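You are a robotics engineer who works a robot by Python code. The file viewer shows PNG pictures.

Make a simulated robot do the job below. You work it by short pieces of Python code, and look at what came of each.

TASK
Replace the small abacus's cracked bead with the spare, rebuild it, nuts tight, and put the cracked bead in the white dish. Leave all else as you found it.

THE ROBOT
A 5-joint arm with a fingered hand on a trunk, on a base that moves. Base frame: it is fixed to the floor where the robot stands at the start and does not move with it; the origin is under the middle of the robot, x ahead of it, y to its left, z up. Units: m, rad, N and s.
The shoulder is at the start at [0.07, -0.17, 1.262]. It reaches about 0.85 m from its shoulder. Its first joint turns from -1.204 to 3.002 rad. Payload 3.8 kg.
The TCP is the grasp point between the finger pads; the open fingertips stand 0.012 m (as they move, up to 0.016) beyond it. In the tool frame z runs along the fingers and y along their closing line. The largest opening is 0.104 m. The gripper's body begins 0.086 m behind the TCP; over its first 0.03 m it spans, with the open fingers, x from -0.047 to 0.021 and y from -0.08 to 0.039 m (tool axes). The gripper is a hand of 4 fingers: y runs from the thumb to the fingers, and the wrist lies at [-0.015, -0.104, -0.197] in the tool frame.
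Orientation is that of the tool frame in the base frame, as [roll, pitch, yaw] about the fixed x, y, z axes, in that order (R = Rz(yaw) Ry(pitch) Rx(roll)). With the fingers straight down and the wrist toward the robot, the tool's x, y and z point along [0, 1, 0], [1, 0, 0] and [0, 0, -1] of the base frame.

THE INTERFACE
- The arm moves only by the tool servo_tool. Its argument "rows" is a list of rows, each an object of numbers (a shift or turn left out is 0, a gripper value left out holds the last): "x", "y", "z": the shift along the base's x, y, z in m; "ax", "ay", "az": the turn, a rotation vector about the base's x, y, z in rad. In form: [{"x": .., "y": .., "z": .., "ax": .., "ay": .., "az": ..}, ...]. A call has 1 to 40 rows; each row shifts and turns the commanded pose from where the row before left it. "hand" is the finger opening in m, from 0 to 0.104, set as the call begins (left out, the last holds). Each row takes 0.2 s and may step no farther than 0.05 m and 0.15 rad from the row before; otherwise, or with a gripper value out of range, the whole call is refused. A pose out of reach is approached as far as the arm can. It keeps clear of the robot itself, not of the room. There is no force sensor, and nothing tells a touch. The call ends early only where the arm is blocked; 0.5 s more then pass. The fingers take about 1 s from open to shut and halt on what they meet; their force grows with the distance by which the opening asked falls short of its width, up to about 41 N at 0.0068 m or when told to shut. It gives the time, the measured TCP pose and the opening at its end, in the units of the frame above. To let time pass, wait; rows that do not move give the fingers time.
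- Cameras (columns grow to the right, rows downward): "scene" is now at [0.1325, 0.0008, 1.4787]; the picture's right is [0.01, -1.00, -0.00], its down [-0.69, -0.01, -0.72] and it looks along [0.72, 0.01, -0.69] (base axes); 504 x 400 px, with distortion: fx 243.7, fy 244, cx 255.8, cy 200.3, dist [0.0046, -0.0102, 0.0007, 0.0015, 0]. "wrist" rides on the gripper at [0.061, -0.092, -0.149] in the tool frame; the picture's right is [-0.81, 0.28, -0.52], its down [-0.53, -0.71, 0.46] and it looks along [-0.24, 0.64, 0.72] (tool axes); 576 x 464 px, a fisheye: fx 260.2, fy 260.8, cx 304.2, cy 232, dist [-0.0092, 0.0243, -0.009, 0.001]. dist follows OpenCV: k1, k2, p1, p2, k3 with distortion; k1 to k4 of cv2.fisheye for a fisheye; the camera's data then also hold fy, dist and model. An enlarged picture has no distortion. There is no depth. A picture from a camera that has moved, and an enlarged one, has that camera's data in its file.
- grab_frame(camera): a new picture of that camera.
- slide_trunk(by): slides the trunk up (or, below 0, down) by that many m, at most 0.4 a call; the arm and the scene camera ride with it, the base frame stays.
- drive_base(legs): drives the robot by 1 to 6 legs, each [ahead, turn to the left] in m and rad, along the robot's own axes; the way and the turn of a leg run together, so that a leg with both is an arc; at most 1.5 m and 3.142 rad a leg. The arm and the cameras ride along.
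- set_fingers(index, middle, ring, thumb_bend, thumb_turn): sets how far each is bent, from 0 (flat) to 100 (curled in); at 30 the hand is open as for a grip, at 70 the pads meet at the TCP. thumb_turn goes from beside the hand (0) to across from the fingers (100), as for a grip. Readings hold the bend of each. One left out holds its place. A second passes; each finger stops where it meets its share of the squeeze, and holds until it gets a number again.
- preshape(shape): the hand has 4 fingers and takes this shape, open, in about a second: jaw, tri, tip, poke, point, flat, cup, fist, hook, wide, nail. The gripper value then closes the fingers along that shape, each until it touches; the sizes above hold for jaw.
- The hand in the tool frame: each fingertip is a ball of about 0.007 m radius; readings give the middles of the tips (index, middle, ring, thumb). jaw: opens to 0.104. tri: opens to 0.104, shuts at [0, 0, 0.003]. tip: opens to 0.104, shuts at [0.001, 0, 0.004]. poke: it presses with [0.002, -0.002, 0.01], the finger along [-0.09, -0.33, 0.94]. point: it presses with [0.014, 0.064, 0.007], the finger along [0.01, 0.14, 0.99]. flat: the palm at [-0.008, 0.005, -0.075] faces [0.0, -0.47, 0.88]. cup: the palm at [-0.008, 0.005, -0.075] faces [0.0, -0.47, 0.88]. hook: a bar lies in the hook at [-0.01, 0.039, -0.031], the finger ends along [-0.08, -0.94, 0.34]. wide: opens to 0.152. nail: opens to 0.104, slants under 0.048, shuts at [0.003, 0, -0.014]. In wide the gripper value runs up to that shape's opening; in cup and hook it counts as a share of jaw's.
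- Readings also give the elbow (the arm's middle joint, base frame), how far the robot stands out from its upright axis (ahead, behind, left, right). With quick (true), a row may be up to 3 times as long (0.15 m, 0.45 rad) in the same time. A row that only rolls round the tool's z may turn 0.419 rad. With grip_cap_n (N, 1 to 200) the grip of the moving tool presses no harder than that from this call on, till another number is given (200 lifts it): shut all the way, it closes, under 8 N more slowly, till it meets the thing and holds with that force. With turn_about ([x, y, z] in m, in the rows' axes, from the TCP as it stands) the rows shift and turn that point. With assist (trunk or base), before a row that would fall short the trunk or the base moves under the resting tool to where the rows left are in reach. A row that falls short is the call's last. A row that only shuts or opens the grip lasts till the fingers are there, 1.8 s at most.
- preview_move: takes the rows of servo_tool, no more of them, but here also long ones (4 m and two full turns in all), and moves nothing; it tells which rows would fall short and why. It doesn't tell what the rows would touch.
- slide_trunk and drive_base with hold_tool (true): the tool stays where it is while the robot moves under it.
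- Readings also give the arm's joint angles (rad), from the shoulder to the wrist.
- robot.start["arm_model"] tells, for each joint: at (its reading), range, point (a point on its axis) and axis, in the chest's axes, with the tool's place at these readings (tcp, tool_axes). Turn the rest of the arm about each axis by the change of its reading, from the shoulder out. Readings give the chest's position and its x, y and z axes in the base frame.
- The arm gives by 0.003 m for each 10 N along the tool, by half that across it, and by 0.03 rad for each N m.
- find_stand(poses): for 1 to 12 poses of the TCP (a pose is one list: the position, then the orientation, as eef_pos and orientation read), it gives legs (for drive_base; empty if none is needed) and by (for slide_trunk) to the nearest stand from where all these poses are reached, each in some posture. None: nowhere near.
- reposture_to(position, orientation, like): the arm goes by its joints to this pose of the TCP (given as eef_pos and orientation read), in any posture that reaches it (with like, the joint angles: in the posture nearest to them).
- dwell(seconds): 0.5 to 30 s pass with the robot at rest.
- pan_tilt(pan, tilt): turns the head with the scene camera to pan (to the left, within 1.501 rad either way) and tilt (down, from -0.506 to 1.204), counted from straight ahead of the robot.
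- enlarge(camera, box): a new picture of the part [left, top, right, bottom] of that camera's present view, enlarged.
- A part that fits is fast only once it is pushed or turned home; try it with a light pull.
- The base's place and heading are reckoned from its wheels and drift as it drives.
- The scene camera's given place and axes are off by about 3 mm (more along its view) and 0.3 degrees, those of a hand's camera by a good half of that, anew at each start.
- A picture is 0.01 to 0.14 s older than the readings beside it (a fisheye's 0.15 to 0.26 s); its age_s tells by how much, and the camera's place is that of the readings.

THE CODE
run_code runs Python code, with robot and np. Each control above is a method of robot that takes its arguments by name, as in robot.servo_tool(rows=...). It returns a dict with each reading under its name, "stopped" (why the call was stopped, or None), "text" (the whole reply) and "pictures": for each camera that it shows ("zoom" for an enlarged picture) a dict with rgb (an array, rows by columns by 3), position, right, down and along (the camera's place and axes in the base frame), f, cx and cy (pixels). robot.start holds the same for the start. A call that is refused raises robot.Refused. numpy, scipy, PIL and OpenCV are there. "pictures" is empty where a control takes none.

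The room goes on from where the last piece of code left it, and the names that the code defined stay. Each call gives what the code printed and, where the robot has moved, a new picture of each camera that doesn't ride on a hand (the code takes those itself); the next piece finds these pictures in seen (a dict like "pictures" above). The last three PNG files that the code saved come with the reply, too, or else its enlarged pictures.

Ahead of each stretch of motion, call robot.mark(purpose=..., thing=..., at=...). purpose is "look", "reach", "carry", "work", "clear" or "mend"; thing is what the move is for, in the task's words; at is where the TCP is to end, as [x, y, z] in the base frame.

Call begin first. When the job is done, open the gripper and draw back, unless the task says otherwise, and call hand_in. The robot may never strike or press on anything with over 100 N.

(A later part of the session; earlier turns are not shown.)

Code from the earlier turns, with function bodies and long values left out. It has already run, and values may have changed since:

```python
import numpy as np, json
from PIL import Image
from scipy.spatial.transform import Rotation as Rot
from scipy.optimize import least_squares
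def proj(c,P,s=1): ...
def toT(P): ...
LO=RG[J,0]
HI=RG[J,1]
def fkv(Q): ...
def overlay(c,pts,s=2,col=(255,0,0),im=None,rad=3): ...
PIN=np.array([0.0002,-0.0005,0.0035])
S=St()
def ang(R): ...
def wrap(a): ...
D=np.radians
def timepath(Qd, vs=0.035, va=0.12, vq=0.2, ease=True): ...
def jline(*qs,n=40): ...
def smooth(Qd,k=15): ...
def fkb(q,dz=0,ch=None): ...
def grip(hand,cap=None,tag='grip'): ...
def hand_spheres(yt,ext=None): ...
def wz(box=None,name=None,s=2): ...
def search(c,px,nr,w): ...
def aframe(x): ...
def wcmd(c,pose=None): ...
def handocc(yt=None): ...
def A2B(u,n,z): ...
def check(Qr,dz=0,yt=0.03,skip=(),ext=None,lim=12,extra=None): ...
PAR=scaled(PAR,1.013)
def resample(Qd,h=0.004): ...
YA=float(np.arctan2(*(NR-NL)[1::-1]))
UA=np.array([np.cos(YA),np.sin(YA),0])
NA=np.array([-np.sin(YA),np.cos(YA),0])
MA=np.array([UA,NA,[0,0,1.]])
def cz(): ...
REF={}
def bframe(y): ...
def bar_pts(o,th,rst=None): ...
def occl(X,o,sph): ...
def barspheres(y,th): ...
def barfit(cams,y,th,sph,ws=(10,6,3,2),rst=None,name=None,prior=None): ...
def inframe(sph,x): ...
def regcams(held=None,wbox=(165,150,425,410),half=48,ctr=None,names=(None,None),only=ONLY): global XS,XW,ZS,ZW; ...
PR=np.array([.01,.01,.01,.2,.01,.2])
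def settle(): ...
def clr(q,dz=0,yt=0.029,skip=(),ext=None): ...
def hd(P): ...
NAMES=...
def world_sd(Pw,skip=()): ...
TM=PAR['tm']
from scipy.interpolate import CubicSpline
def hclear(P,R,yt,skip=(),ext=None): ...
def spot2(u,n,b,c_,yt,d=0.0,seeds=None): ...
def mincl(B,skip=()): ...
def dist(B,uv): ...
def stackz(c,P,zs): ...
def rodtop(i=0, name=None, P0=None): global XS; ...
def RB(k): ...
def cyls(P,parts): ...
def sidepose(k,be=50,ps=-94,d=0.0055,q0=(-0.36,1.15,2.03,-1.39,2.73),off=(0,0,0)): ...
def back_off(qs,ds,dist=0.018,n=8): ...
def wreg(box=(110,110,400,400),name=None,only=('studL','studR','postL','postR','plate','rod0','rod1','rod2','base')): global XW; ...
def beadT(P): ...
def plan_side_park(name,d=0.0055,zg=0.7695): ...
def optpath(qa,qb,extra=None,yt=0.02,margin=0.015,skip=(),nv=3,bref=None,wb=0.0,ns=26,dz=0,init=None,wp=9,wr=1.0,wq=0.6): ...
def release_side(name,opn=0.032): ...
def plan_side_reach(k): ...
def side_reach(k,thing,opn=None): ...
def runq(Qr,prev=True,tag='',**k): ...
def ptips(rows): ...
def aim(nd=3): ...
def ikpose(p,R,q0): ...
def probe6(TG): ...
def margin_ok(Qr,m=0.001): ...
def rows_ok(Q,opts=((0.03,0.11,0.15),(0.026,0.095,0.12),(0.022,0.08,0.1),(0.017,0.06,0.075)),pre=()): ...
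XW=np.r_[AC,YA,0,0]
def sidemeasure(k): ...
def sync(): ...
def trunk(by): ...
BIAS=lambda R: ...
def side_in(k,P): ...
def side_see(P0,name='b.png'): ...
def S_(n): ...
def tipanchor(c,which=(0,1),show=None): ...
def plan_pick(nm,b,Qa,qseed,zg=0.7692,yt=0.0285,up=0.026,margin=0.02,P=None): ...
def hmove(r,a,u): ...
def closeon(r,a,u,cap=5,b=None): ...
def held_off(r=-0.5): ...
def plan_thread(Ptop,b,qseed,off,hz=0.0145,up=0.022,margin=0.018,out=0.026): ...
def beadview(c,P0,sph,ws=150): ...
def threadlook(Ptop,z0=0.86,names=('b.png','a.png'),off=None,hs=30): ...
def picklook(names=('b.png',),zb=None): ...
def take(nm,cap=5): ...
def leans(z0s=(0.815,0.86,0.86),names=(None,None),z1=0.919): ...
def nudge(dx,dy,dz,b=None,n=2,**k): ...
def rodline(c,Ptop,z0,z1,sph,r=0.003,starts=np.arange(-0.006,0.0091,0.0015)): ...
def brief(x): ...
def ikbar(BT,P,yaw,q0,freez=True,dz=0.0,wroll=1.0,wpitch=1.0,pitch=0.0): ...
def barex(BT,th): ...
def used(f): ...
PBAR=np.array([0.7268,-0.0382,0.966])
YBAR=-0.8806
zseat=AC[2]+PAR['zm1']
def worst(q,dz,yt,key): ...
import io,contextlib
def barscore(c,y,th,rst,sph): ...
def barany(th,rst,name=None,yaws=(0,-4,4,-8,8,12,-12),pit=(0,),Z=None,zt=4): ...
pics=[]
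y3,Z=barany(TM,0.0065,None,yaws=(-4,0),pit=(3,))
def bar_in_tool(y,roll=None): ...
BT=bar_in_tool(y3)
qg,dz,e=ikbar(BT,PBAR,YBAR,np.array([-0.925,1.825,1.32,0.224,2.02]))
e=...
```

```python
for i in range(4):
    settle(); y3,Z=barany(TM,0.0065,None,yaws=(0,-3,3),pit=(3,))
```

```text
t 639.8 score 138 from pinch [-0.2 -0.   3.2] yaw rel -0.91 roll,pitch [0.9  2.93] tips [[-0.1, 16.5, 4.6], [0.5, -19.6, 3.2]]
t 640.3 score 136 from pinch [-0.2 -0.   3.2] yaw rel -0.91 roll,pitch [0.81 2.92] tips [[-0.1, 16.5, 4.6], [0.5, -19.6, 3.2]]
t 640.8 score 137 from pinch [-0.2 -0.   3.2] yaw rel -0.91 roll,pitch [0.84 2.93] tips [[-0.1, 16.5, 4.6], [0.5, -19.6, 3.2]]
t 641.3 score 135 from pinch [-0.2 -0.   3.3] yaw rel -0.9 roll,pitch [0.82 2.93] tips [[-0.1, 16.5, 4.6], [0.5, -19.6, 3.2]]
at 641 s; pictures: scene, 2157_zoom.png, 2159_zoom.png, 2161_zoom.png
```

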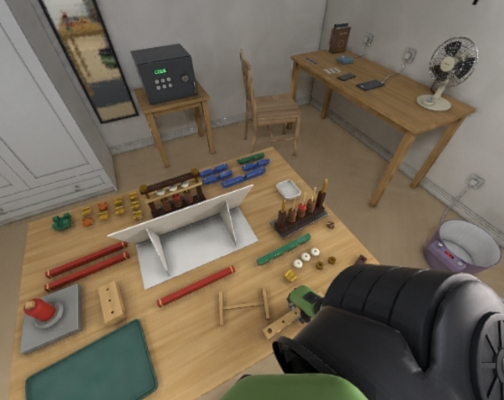

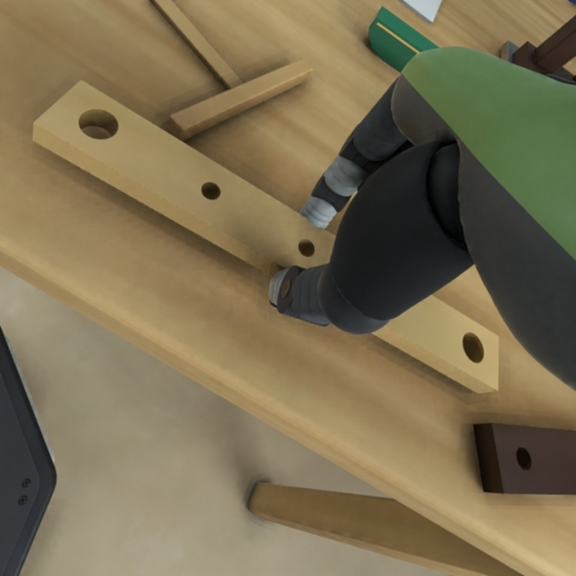

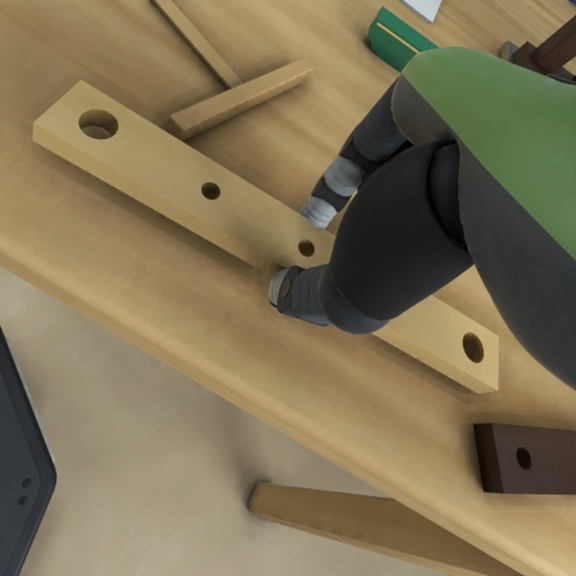

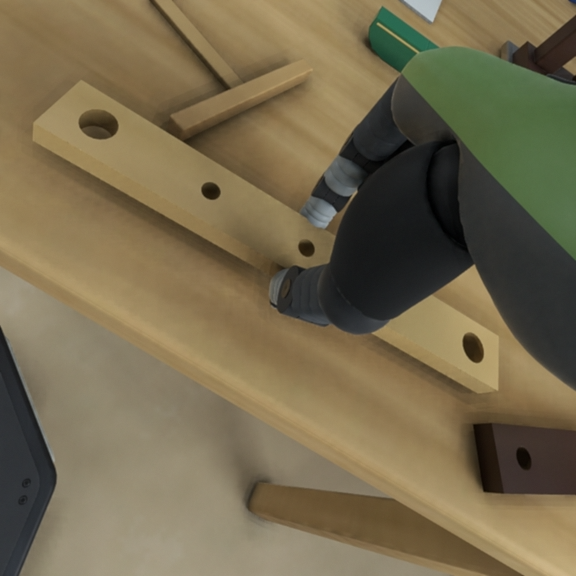

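```python
BT=bar_in_tool(y3); ex=barex(BT,TM)
qg,dz,e=ikbar(BT,PBAR,YBAR,np.array([-0.95,1.84,1.35,0.15,1.99])); PH=PBAR-[0,0,dz]; print(PH,qg.round(3))
p_,R_=fkb(qg); Pp=p_+R_@PIN
def barpose(q,dz=0):
    p,R=fkb(q,dz); return np.r_[toT(p+R@BT[0]),np.degrees(Rot.from_matrix(R@BT[1]).as_euler('xyz'))-[0,0,np.degrees(YA)]]
def barpath(qa,qb,ex,margin=0.02,nv=4,ns=44,wlev=0.6,wyaw=0.3,yt=0.017,init=None):
    tk=np.linspace(0,1,nv+2); ts=np.linspace(0,1,ns); base=qa+np.outer(tk,qb-qa) if init is None else init
    Sp=np.r_[hand_spheres(yt)[::3,:4],ex]
    def cl(Qs):
        p,R,_,_=fkv(Qs); cp,cR=S.nom; p=cp+p@cR.T; R=cR@R
        X=(p[:,None]+np.einsum('nij,kj->nki',R,Sp[:,:3])).reshape(-1,3); o=world_sd(X)
        return np.stack([(v.reshape(len(Qs),-1)-Sp[:,3]).min(1) for v in o.values()],1),R,p
    c0,R0,_=cl(np.array([qa,qb])); ramp=lambda t:np.minimum(1,t/0.15)[:,None]; m0=np.minimum(c0,margin)
    need=np.minimum(m0[0]+(margin-m0[0])*ramp(ts),m0[1]+(margin-m0[1])*ramp(1-ts))
    def mk(x): K=base.copy(); K[1:-1]+=x.reshape(nv,5); return CubicSpline(tk,K,bc_type='natural')
    def f(x):
        Qs=mk(x)(ts); c,R,p=cl(Qs); RB_=R@BT[1]
        return np.concatenate([np.maximum(0,need-c).ravel()*150,(np.diff(Qs,axis=0)*[1,1,1,0.6,0.4]).ravel()*0.8,np.diff(Qs,2,axis=0).ravel()*6,np.maximum(0,LO+0.06-Qs).ravel()*10,np.maximum(0,Qs-HI+0.06).ravel()*10,
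           np.diff(p,axis=0).ravel()*11,np.diff(p,2,axis=0).ravel()*40,np.diff(R,axis=0).ravel()*1.3,wlev*RB_[:,2,0],0.5*wlev*RB_[:,2,1]])
    s_=least_squares(f,np.zeros(nv*5),max_nfev=40); return mk(s_.x)(np.linspace(0,1,80))
Qm=barpath(S.qc,qg,ex,margin=0.022)
Q=smooth(resample(Qm),6); Qr=rows_ok(Q,opts=((0.022,0.08,0.11),(0.02,0.07,0.09)))
for q in Qr[::2]+[Qr[-1]]: print(barpose(q).round(3),q.round(2))
check(Q[::2],yt=0.017,extra=ex,lim=30)
```

```text
[ 0.7268 -0.0382  0.9739] [-0.949  1.846  1.358  0.138  1.988]
rows 24
[-0.223 -0.28   0.791  0.022  2.399  2.116] [-0.9   0.64  1.99 -0.45  0.78]
[-0.186 -0.266  0.807 -0.314  0.929  7.324] [-0.94  0.86  1.97 -0.38  0.91]
[-0.154 -0.242  0.821 -0.744  0.399 11.775] [-0.97  1.06  1.92 -0.28  1.04]
[-0.124 -0.212  0.832 -0.55   0.369 13.993] [-0.97  1.2   1.83 -0.18  1.15]
[-0.096 -0.182  0.844 -0.123  0.437 15.112] [-0.96  1.3   1.74 -0.07  1.24]
[-0.067 -0.154  0.86   0.155  0.557 15.894] [-0.95  1.39  1.64  0.04  1.32]
[-0.039 -0.127  0.878  0.125  0.773 16.507] [-0.94  1.48  1.53  0.15  1.4 ]
[-0.012 -0.103  0.901  0.011  1.131 16.586] [-0.93  1.55  1.42  0.27  1.48]
[ 0.014 -0.08   0.926  0.094  1.644 15.765] [-0.93  1.61  1.3   0.38  1.56]
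[ 0.037 -0.056  0.955  0.262  2.159 13.628] [-0.91  1.67  1.2   0.46  1.65]
[ 0.038 -0.023  0.978 -0.047  1.782  7.882] [-0.92  1.75  1.2   0.4   1.81]
[ 0.01  -0.001  0.975 -0.113  0.312  1.593] [-0.94  1.83  1.33  0.19  1.96]
[ 0.003  0.002  0.974 -0.     0.     0.342] [-0.95  1.85  1.36  0.14  1.99]
clearance {'pin-1': (19.1, 238), 'pin1': (19.0, 238), 'ob4': (16.3, 0), 'table': (8.5, 0), 'p_top': (17.7, 2)} of 239
at 641 s; pictures: scene
```

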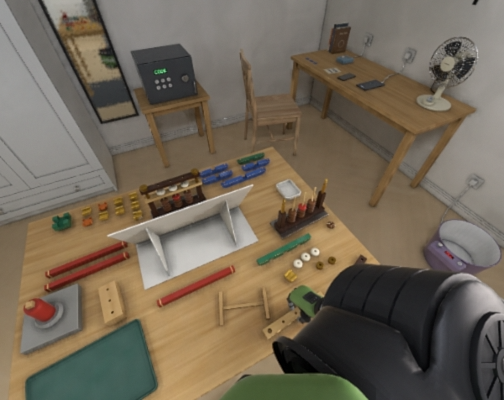

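```python
robot.mark(purpose='carry',thing=NAMES['mid'],at=[0.7268,-0.0382,0.885])
runq(Qr,tag='over studs'); settle(); settle()
y4,Z=barany(TM,0.0065,None,yaws=(-1,-4,3),pit=(0,))
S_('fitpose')
held=inframe(barspheres(y4,TM),XW)
cw,cs,hA=regcams(held,names=('b.png','a.png'))
```

```text
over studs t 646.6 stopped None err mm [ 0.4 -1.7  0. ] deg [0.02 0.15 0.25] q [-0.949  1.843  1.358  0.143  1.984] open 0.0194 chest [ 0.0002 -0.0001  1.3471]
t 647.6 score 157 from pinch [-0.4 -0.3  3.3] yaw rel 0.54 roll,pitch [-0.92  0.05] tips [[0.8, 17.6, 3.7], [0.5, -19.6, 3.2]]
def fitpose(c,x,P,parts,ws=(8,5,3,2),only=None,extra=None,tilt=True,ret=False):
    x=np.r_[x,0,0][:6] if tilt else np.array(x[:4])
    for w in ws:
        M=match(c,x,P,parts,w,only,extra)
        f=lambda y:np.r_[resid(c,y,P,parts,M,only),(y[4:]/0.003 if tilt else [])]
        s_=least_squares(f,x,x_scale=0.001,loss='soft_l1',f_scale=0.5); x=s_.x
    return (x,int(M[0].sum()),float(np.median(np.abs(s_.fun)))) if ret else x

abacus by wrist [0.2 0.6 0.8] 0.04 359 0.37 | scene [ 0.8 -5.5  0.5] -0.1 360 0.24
at 648 s; pictures: scene, b.png, a.png
```

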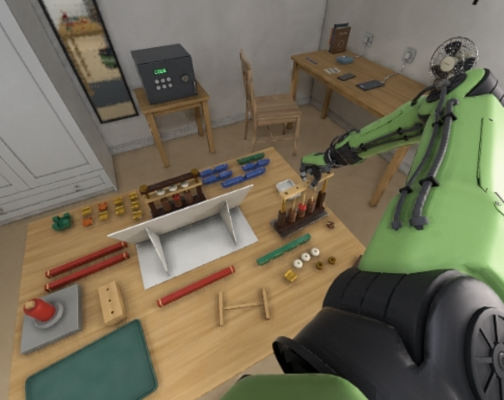

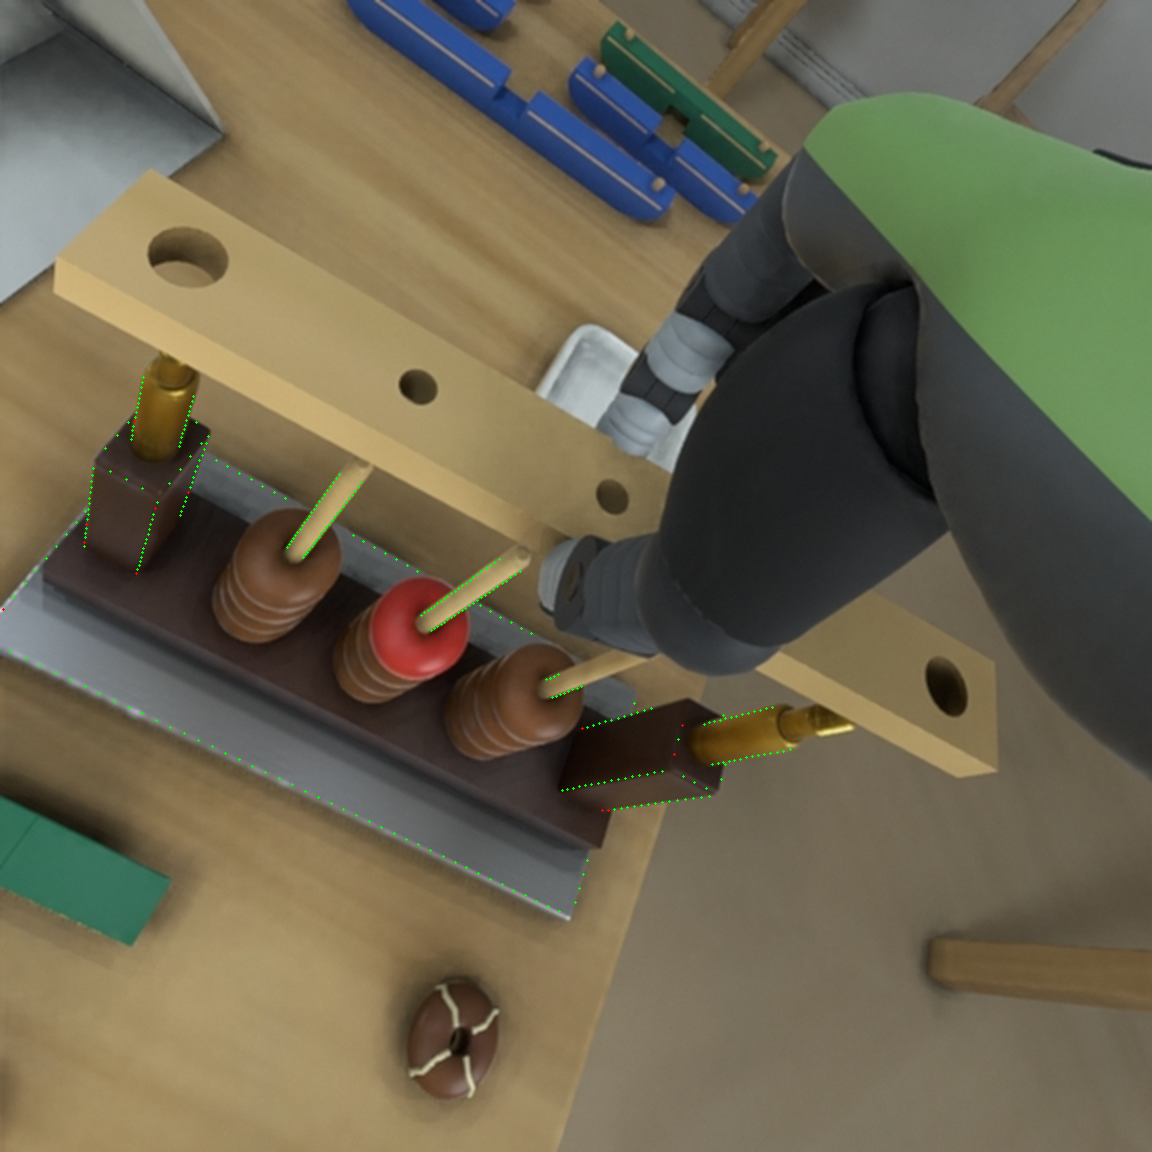

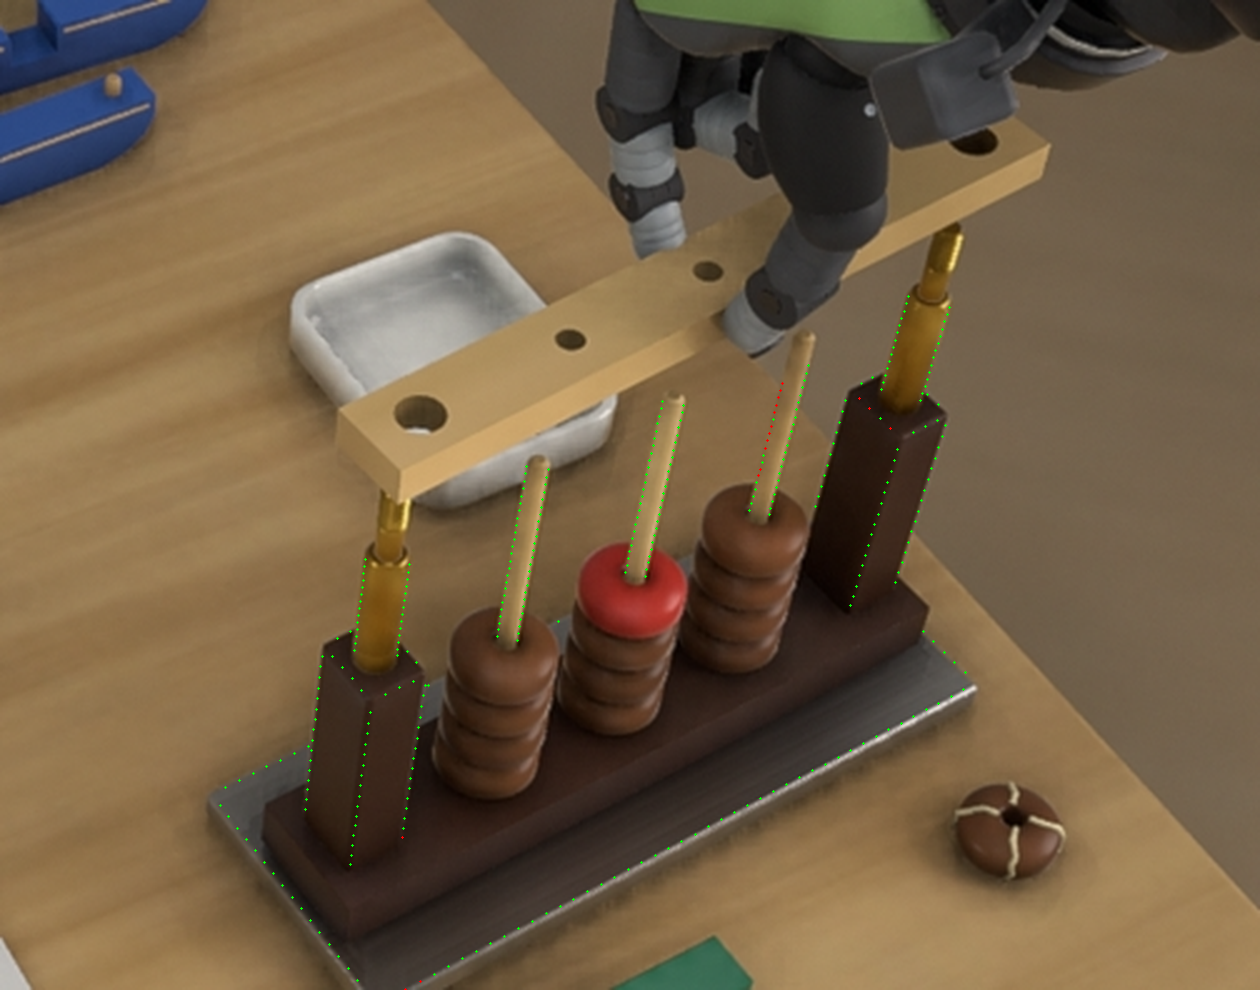

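```python
def toA(y,x):
    t,R=aframe(x); return np.r_[R.T@(y[:3]-t),wrap(y[3]-x[3]),y[4],y[5]]
ya=barfit([cw,cs],toA(y4,XW),TM,hA,ws=(8,5,3,2),rst=0.0065,prior=PR,name=('b.png','a.png'))
print('wrist only'); yw=barfit([cw],ya,TM,hA,ws=(3,2),rst=0.0065,prior=PR)
def holefit(c,P0,r,sph=None,ws=(1.5,0.8,0.5)):
    # centre of a level circle in one view, kept at its height
    a=np.linspace(0,2*np.pi,32,endpoint=False); E=np.c_[np.cos(a),np.sin(a),0*a]; T=np.c_[-np.sin(a),np.cos(a),0*a]; sc=c['f']/np.linalg.norm(P0-c['position'])/1000; x=np.array([0,0,r])
    for w in ws:
        X=P0+np.r_[x[:2],0]+x[2]*E; px=proj(c,X); tg=proj(c,X+1e-4*T)-px; tg/=np.linalg.norm(tg,axis=1,keepdims=True); nr=np.c_[-tg[:,1],tg[:,0]]
        m,ok=search(c,px,nr,max(1.5,w*sc))
        if sph is not None: ok&=occl(X,np.array(c['position']),sph)
        if ok.sum()<8: return None
        s_=least_squares(lambda y:np.r_[((proj(c,P0+np.r_[y[:2],0]+y[2]*E[ok])-m[ok])*nr[ok]).sum(1)/sc,(y[2]-r)*1500],x,x_scale=0.001,loss='soft_l1',f_scale=0.1); x=s_.x
    return P0+np.r_[x[:2],0],x[2],int((np.abs(s_.fun)<0.2).sum()),P0+np.r_[x[:2],0]+x[2]*E[ok]
def align(cams,ya,th,rst,sph,rh=0.0038,names=(None,None),zr=(-0.066,-0.008),zs=(-0.040,-0.016),which=(-2,-1,0,1,2)):
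    # holes against stud and rod axes, view by view (abacus frame)
    t,R=bframe(ya); A=[];b=[];lab=[]; s2=np.r_[sph,barspheres(ya,th)]
    for ci,(c,nm) in enumerate(zip(cams,names)):
        pts=[]
        for k in which:
            u=k*PAR['ur'] if abs(k)<2 else np.sign(k)*PAR['us']; h_=holefit(c,t+R@[u,0,0],rh if abs(k)<2 else rst,sph)
            if h_ is None or h_[2]<12: continue
            z0,z1=zr if abs(k)<2 else zs
            lat,(n_,x,rp)=rodline(c,np.array([u,0,0.]),z0,z1,s2,r=0.003 if abs(k)<2 else 0.0059,starts=(-0.001,0,0.001))
            if n_<25: continue
            zm=rp[:,2].mean(); ax=x[0]+x[1]*zm
            d=(h_[0]-[u,0,0])@lat-ax; A.append([lat[0],lat[1],u*lat[1]]); b.append(d); lab.append((ci,k)); pts+=[h_[3],rp]
            print(f'  cam{ci} hole{k:+d} n {h_[2]} r {h_[1]*1000:.2f} axis n {n_} off {ax*1000:.2f} d {d*1000:.2f} lat {lat[:2].round(2)}')
        if nm and pts: Image.fromarray(overlay(c,np.concatenate(pts),2 if ci==0 else 2.5,(255,0,255),rad=1)).save(nm)
    A=np.array(A); b=np.array(b); x=np.linalg.lstsq(A,b,rcond=None)[0]; print('bar off: u %.2f n %.2f yaw %.2f'%(x[0]*1000,x[1]*1000,np.degrees(x[2])),'resid',((A@x-b)*1000).round(1)); return x
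x=align([cw,cs],ya,TM,0.0065,hA)
print('reference (as taken off, free)'); cw2,cs2=REF['mid2'][:2]; print(np.round(cw2['position'],3))
```

```text
bar mm [ 0.1 -1.8 45.7] yaw,roll,pitch deg [ 1.96 -1.45  0.42] [156, 163] 0.24
wrist only
bar mm [-0.2 -1.5 45.2] yaw,roll,pitch deg [ 1.74 -1.3   0.05] [157] 0.04
  cam0 hole-2 n 33 r 6.51 axis n 134 off 0.18 d -2.12 lat [0.92 0.39]
  cam0 hole-1 n 33 r 3.69 axis n 160 off 0.02 d 0.01 lat [ 1.   -0.08]
  cam0 hole+0 n 33 r 3.75 axis n 160 off -0.35 d 0.92 lat [ 0.87 -0.5 ]
  cam0 hole+2 n 33 r 6.38 axis n 160 off -0.17 d -1.07 lat [ 0.54 -0.84]
  cam1 hole-2 n 28 r 6.32 axis n 137 off -0.39 d 3.74 lat [ 0.76 -0.66]
  cam1 hole-1 n 32 r 3.59 axis n 153 off 0.05 d 2.39 lat [ 0.71 -0.7 ]
  cam1 hole+0 n 32 r 3.64 axis n 160 off -0.04 d 1.40 lat [ 0.68 -0.74]
  cam1 hole+2 n 21 r 6.31 axis n 138 off -0.20 d -1.03 lat [ 0.61 -0.8 ]
bar off: u -0.11 n -2.10 yaw 2.05 resid [-0.1  0.2  0.  -0.  -0.3  0.1  0.1 -0. ]
reference (as taken off, free)
[ 0.628 -0.062  1.119]
at 648 s; pictures: b.png, a.png
```

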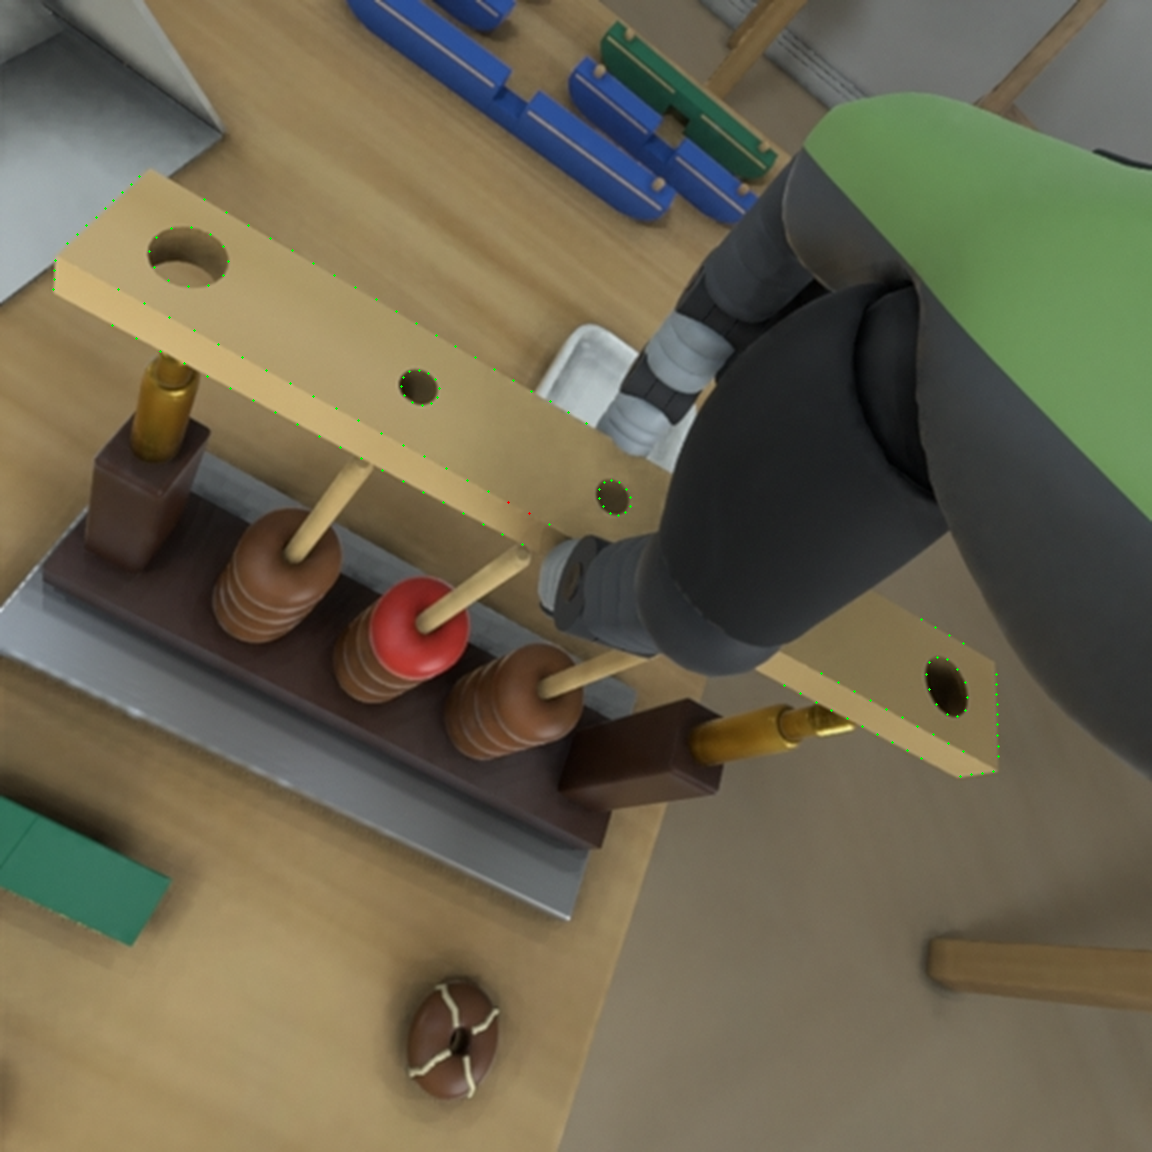

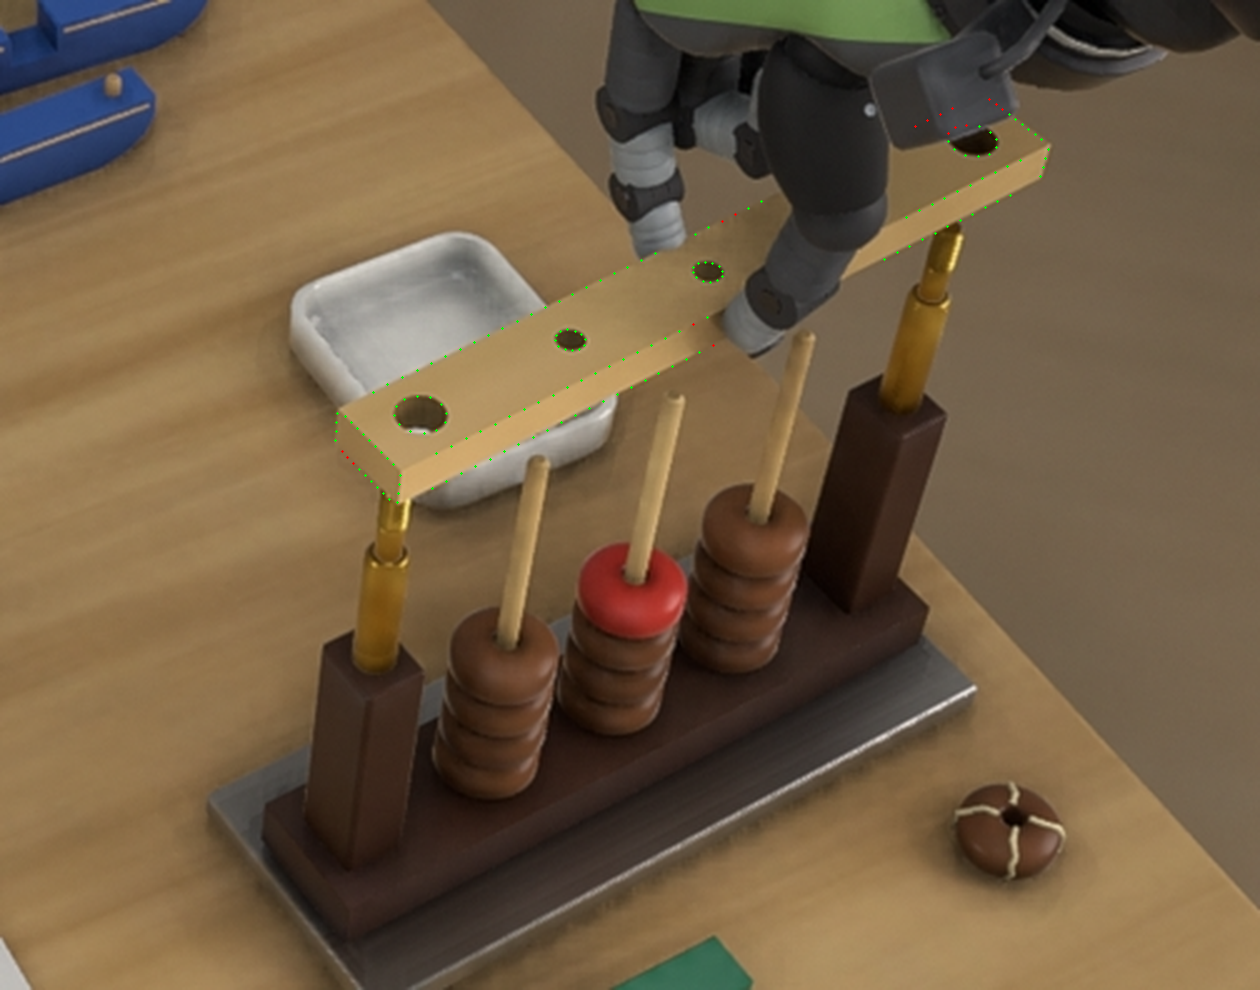

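```python
PW=np.array([.01,.01,.01,.2,.2,.2])
ya=barfit([cw,cs],ya,TM,hA,ws=(3,2,2),rst=0.0065,prior=PW); _=barfit([cw],ya,TM,hA,ws=(3,2,2),rst=0.0065,prior=PW); _=barfit([cs],ya,TM,hA,ws=(3,2,2),rst=0.0065,prior=np.array([.001,.001,.001,.2,.2,.2]))
print('references, wrist only:')
for k,z in (('mid0',0.884),('mid1',0.9164),('mid2',0.966)):
    r_=REF[k]; Sp=hand_spheres(0.017)[:,:4]; sph=np.c_[r_[2][0]+Sp[:,:3]@r_[2][1].T,Sp[:,3]+0.002]
    _=barfit([r_[0]],np.array([0.7268,-0.0382,z,-0.88,0,0]),TM,sph,ws=(8,5,3,2),rst=0.0065,prior=PW)
```

```text
bar mm [ 0.1 -1.7 45.7] yaw,roll,pitch deg [ 1.96 -1.55  0.42] [156, 163] 0.25
bar mm [-0.2 -1.5 45.2] yaw,roll,pitch deg [ 1.74 -1.13  0.04] [157] 0.03
bar mm [ 0.3 -1.6 45.7] yaw,roll,pitch deg [ 1.95 -1.73  0.32] [160] 0.04
references, wrist only:
bar mm [727.2 -38.5 884.4] yaw,roll,pitch deg [-50.41   0.     0.21] [107] 0.06
bar mm [727.1 -38.3 914.5] yaw,roll,pitch deg [-50.32  -0.23   0.38] [120] 0.21
bar mm [727.  -38.4 966.5] yaw,roll,pitch deg [-50.22  -0.15   0.63] [145] 0.03
at 648 s; pictures: none, as the robot has not moved
```

```python
def barfix(du,dn,dyaw,droll=0.,dpitch=0.,ctr=None):
    # undo the measured offsets (mm, deg); returns q and how far the arm lifts the bar for it
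    p,R=S.cmd; ctr=p+R@BT[0] if ctr is None else ctr; RA=MA.T
    dR=RA@Rot.from_euler('xyz',-np.radians([droll,dpitch,dyaw])).as_matrix()@RA.T; p1=ctr-(du*UA+dn*NA)/1000+dR@(p-ctr); R1=dR@R
    f=lambda x:np.r_[(fkb(x[:5],x[5])[0]-p1)*10,Rot.from_matrix(fkb(x[:5],x[5])[1]@R1.T).as_rotvec()*2]
    s_=least_squares(f,np.r_[S.qc,0],xtol=1e-12,ftol=1e-14); print('q',s_.x[:5].round(3),'arm lifts mm',round(-s_.x[5]*1000,1),'err',np.abs(s_.fun).max().round(6),np.degrees(ang(R1)).round(2)); return s_.x[:5],-s_.x[5]
def barlook(y0,th,rst,rh=0.0038,names=('b.png','a.png'),**k):
    held=barspheres(y0,th); cw,cs,hA=regcams(held,ctr=A2B(0,0,-0.04))
    ya=barfit([cw,cs],y0,th,hA,ws=(10,6,3,2),rst=rst,prior=PW,name=names); yw=barfit([cw],ya,th,hA,ws=(3,2),rst=rst,prior=PW)
    return ya,yw,cw,cs,hA
BT=bar_in_tool(y4)
q1,lift=barfix(-0.1,-1.9,1.95,-1.2,0.2)
assert lift>-0.012
runq(timepath(jline(S.qc,q1),vs=0.004,va=0.012,vq=0.03),tag='square up')
zt=0.0457+lift; goal=0.0145+TM+0.0035
trunk(goal-zt); settle()
ya,yw,cw,cs,hA=barlook(np.array([0,0,goal,0,0,0.]),TM,0.0065); x=align([cw,cs],ya,TM,0.0065,hA)
```

```text
q [-0.937  1.834  1.381  0.088  1.999] arm lifts mm -0.2 err 0.0 [38.5   1.33 -1.15]
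square up t 648.9 stopped None err mm [-0.4  1.1 -0.1] deg [0.32 0.14 0.05] q [-0.932  1.826  1.384  0.089  1.993] open 0.0193 chest [0.0003 0.0001 1.347 ]
trunk (aim moved [ 0.6  0.4 -0. ]) t 649.8 stopped None err mm [ 0.  -0.8  0.3] deg [ 0.32  0.14 -0.01] q [-0.934  1.827  1.381  0.093  1.995] open 0.0193 chest [ 0.0003 -0.001   1.3338]
abacus by wrist [0.4 0.9 0.3] 0.29 316 0.35 | scene [ 0.8 -5.6  0.6] -0.1 351 0.23
bar mm [ 0.   0.5 31. ] yaw,roll,pitch deg [-0.3  -0.4   0.21] [141, 147] 0.24
bar mm [-0.3  0.7 30.5] yaw,roll,pitch deg [-0.48 -0.02 -0.12] [141] 0.04
  cam0 hole-2 n 33 r 6.54 axis n 147 off 0.03 d 0.26 lat [0.93 0.36]
  cam0 hole-1 n 33 r 3.72 axis n 151 off -0.02 d -0.40 lat [ 0.99 -0.13]
  cam0 hole+0 n 33 r 3.76 axis n 141 off -0.35 d -0.28 lat [ 0.85 -0.53]
  cam0 hole+2 n 33 r 6.47 axis n 130 off -0.27 d 0.19 lat [ 0.52 -0.85]
  cam1 hole-2 n 27 r 6.36 axis n 154 off -0.45 d -0.16 lat [ 0.76 -0.66]
  cam1 hole-1 n 32 r 3.58 axis n 142 off 0.09 d -0.43 lat [ 0.71 -0.7 ]
  cam1 hole+0 n 32 r 3.62 axis n 142 off -0.01 d -0.19 lat [ 0.68 -0.74]
  cam1 hole+2 n 22 r 6.51 axis n 141 off -0.23 d 0.35 lat [ 0.61 -0.8 ]
bar off: u -0.13 n 0.09 yaw -0.27 resid [-0.2  0.2  0.1  0.  -0.3  0.1  0.  -0.1]
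at 650 s; pictures: scene, b.png, a.png
```

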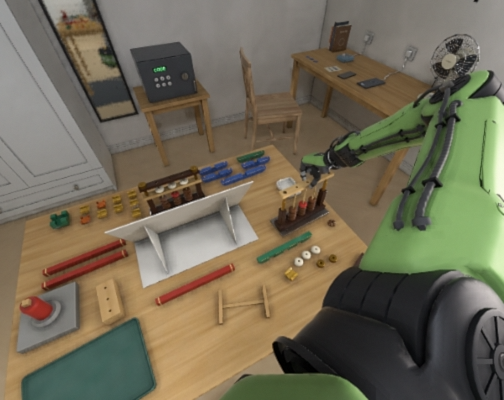

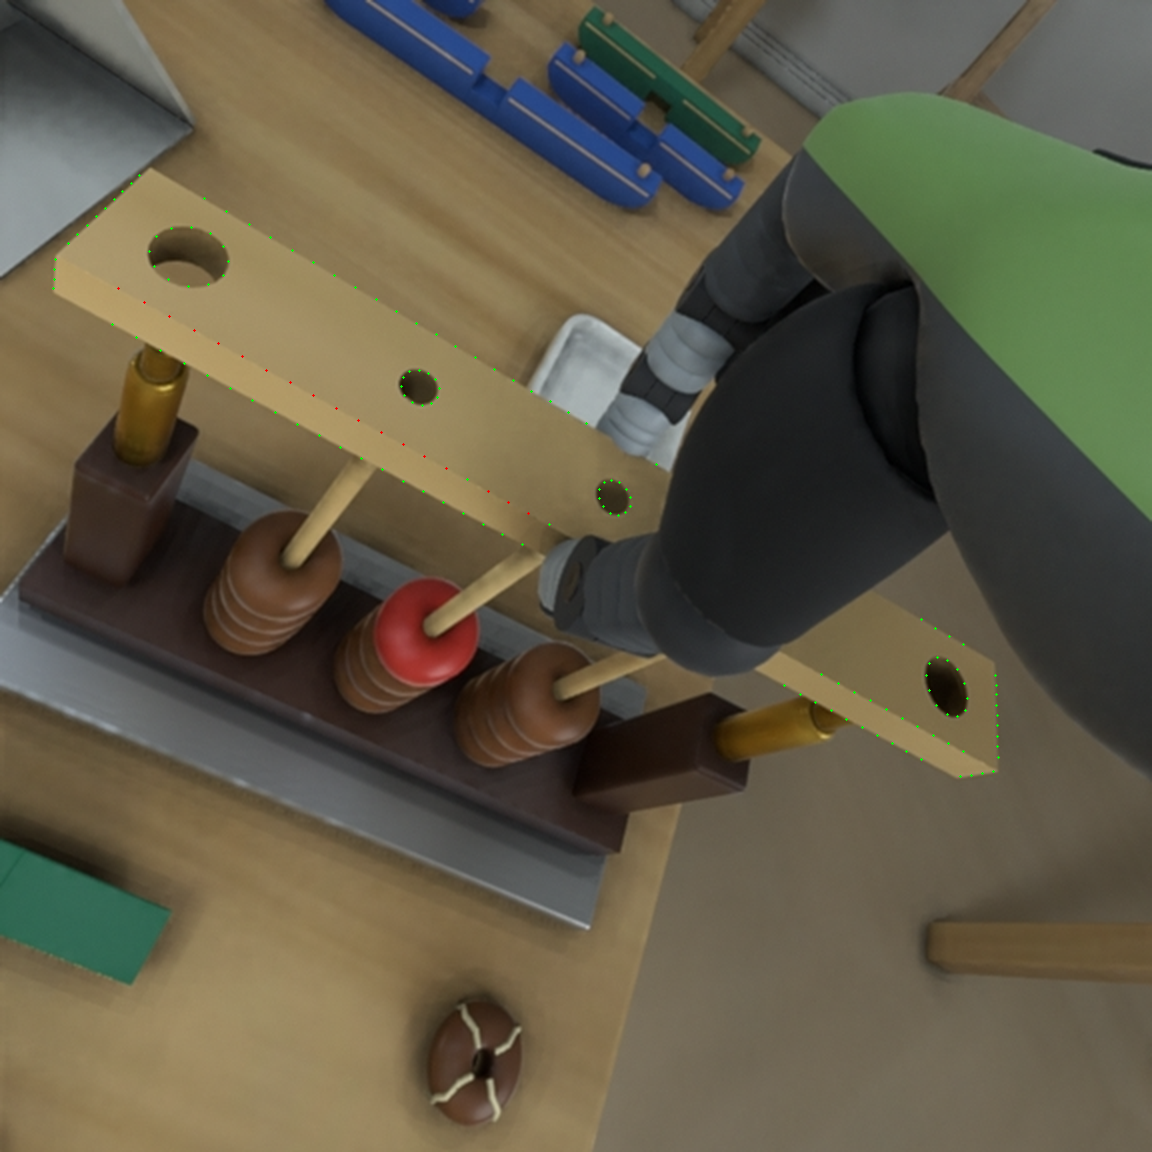

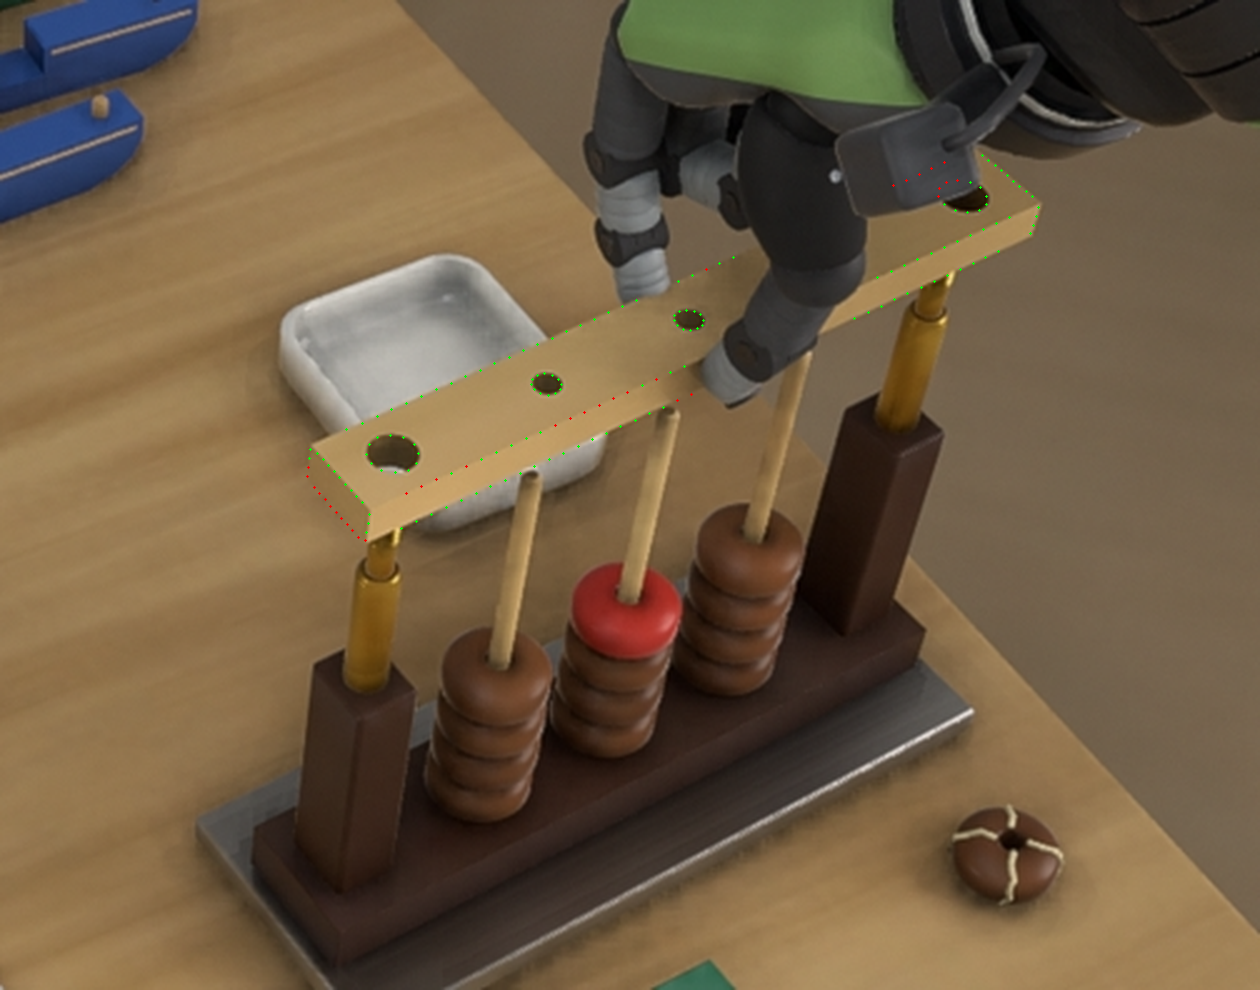

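```python
trunk(-0.027); settle()
ya,yw,cw,cs,hA=barlook(np.array([0,0,0.004,0,0,0.]),TM,0.0065); x=align([cw,cs],ya,TM,0.0065,hA,zr=(-0.066,-0.02),zs=(-0.040,-0.02),which=(-2,2)); print(S.tips[[0,3]])
```

```text
trunk (aim moved [0. 0. 0.]) t 651.4 stopped None err mm [-0.3  0.1 -0.5] deg [ 0.32  0.14 -0.01] q [-0.934  1.827  1.382  0.089  1.997] open 0.0193 chest [0.0002 0.0009 1.3068]
abacus by wrist [0.8 0.9 0.6] 0.42 227 0.42 | scene [ 1.2 -5.2 -0.1] -0.13 289 0.23
bar mm [-0.3  0.4  3.6] yaw,roll,pitch deg [-0.4   0.05  0.19] [135, 153] 0.23
bar mm [-0.7  0.7  3.2] yaw,roll,pitch deg [-0.61 -0.08 -0.12] [134] 0.05
  cam1 hole-2 n 29 r 6.57 axis n 83 off -0.36 d -0.33 lat [ 0.76 -0.66]
  cam1 hole+2 n 16 r 6.80 axis n 48 off -0.26 d 0.09 lat [ 0.61 -0.8 ]
bar off: u -1.11 n -0.87 yaw -0.05 resid [-0. -0.]
[[ 0.0008  0.0176  0.0037]
 [ 0.0005 -0.0196  0.0032]]
at 652 s; pictures: scene, b.png, a.png
```

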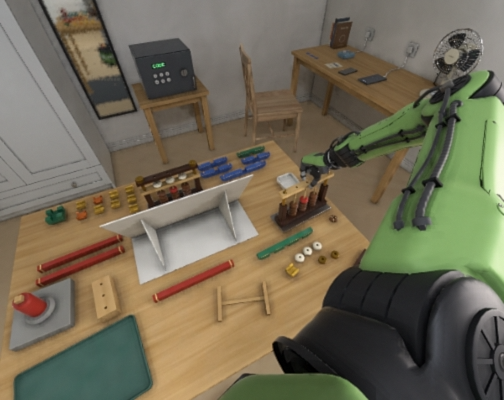

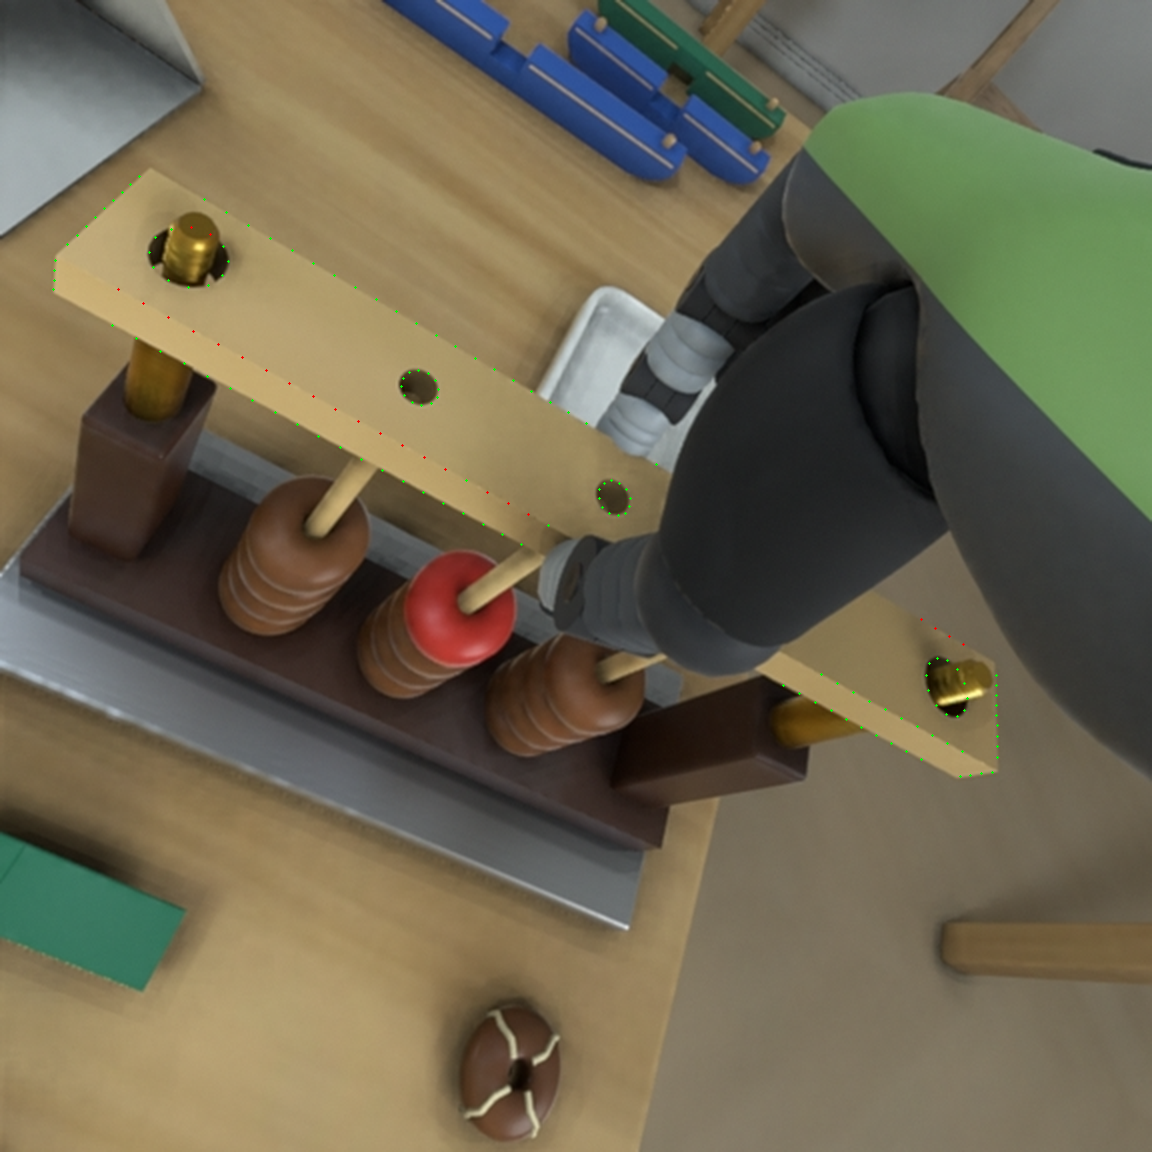

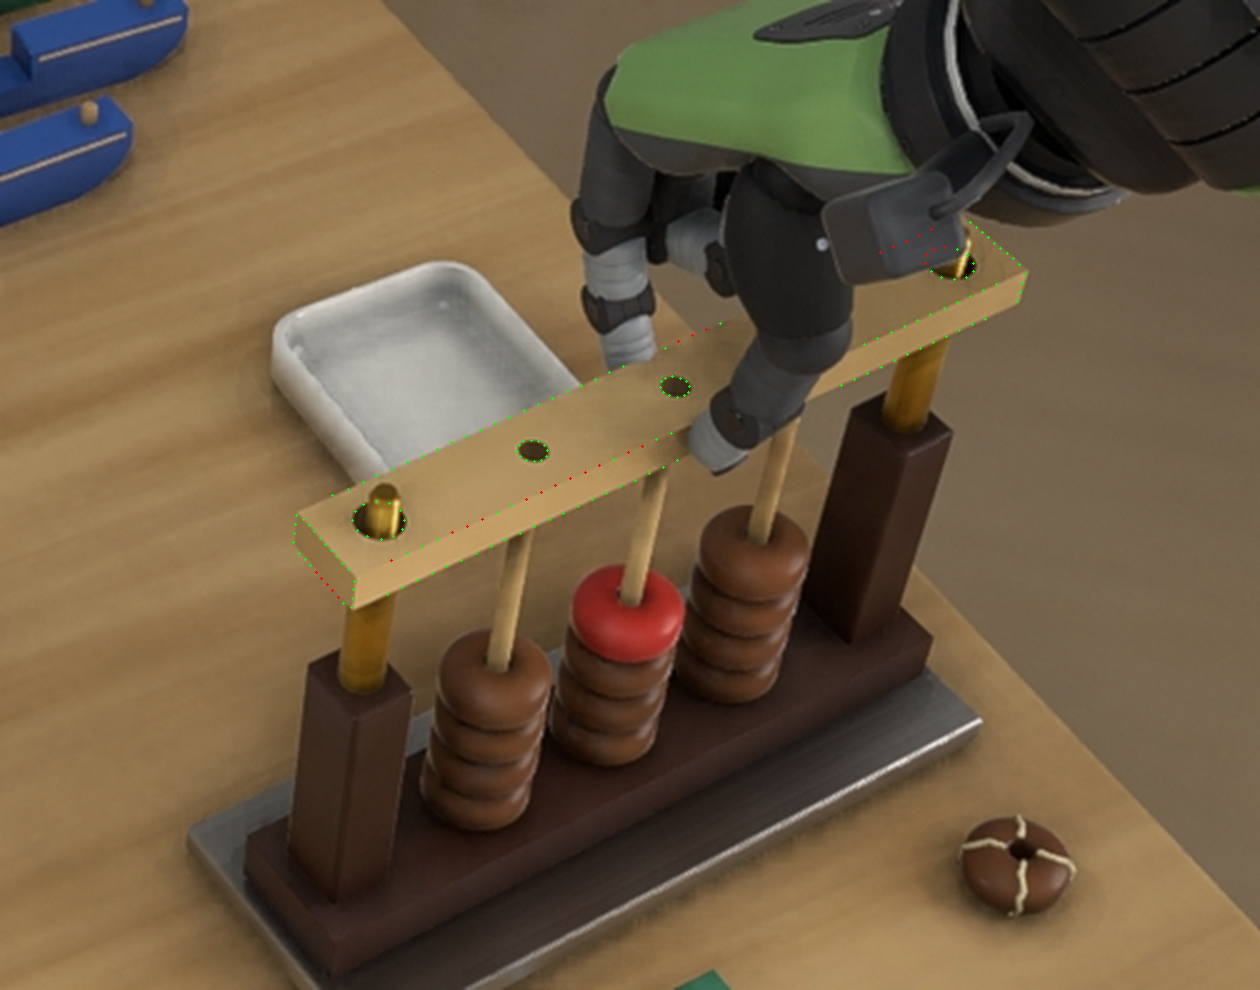

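```python
trunk(-0.011); settle()
ya,yw,cw,cs,hA=barlook(np.array([0,0,-0.0074,0,0,0.]),TM,0.0065,names=('b.png','a.png')); print(S.tips[[0,3]])
```

```text
trunk (aim moved [ 0.  0. -0.]) t 652.8 stopped None err mm [ 0.  -0.8  0.7] deg [ 0.27  0.11 -0.01] q [-0.934  1.827  1.382  0.091  1.995] open 0.0193 chest [-0.0006 -0.0002  1.2958]
abacus by wrist [0.4 0.8 0.1] 0.44 188 0.44 | scene [ 1.4 -4.9 -0.4] -0.13 249 0.24
bar mm [ 0.1  0.4 -6.9] yaw,roll,pitch deg [-0.38 -0.05  0.23] [129, 147] 0.23
bar mm [-0.3  0.7 -7.4] yaw,roll,pitch deg [-0.65 -0.07 -0.21] [130] 0.14
[[ 0.0008  0.0176  0.0037]
 [ 0.0005 -0.0196  0.0032]]
at 653 s; pictures: scene, b.png, a.png
```

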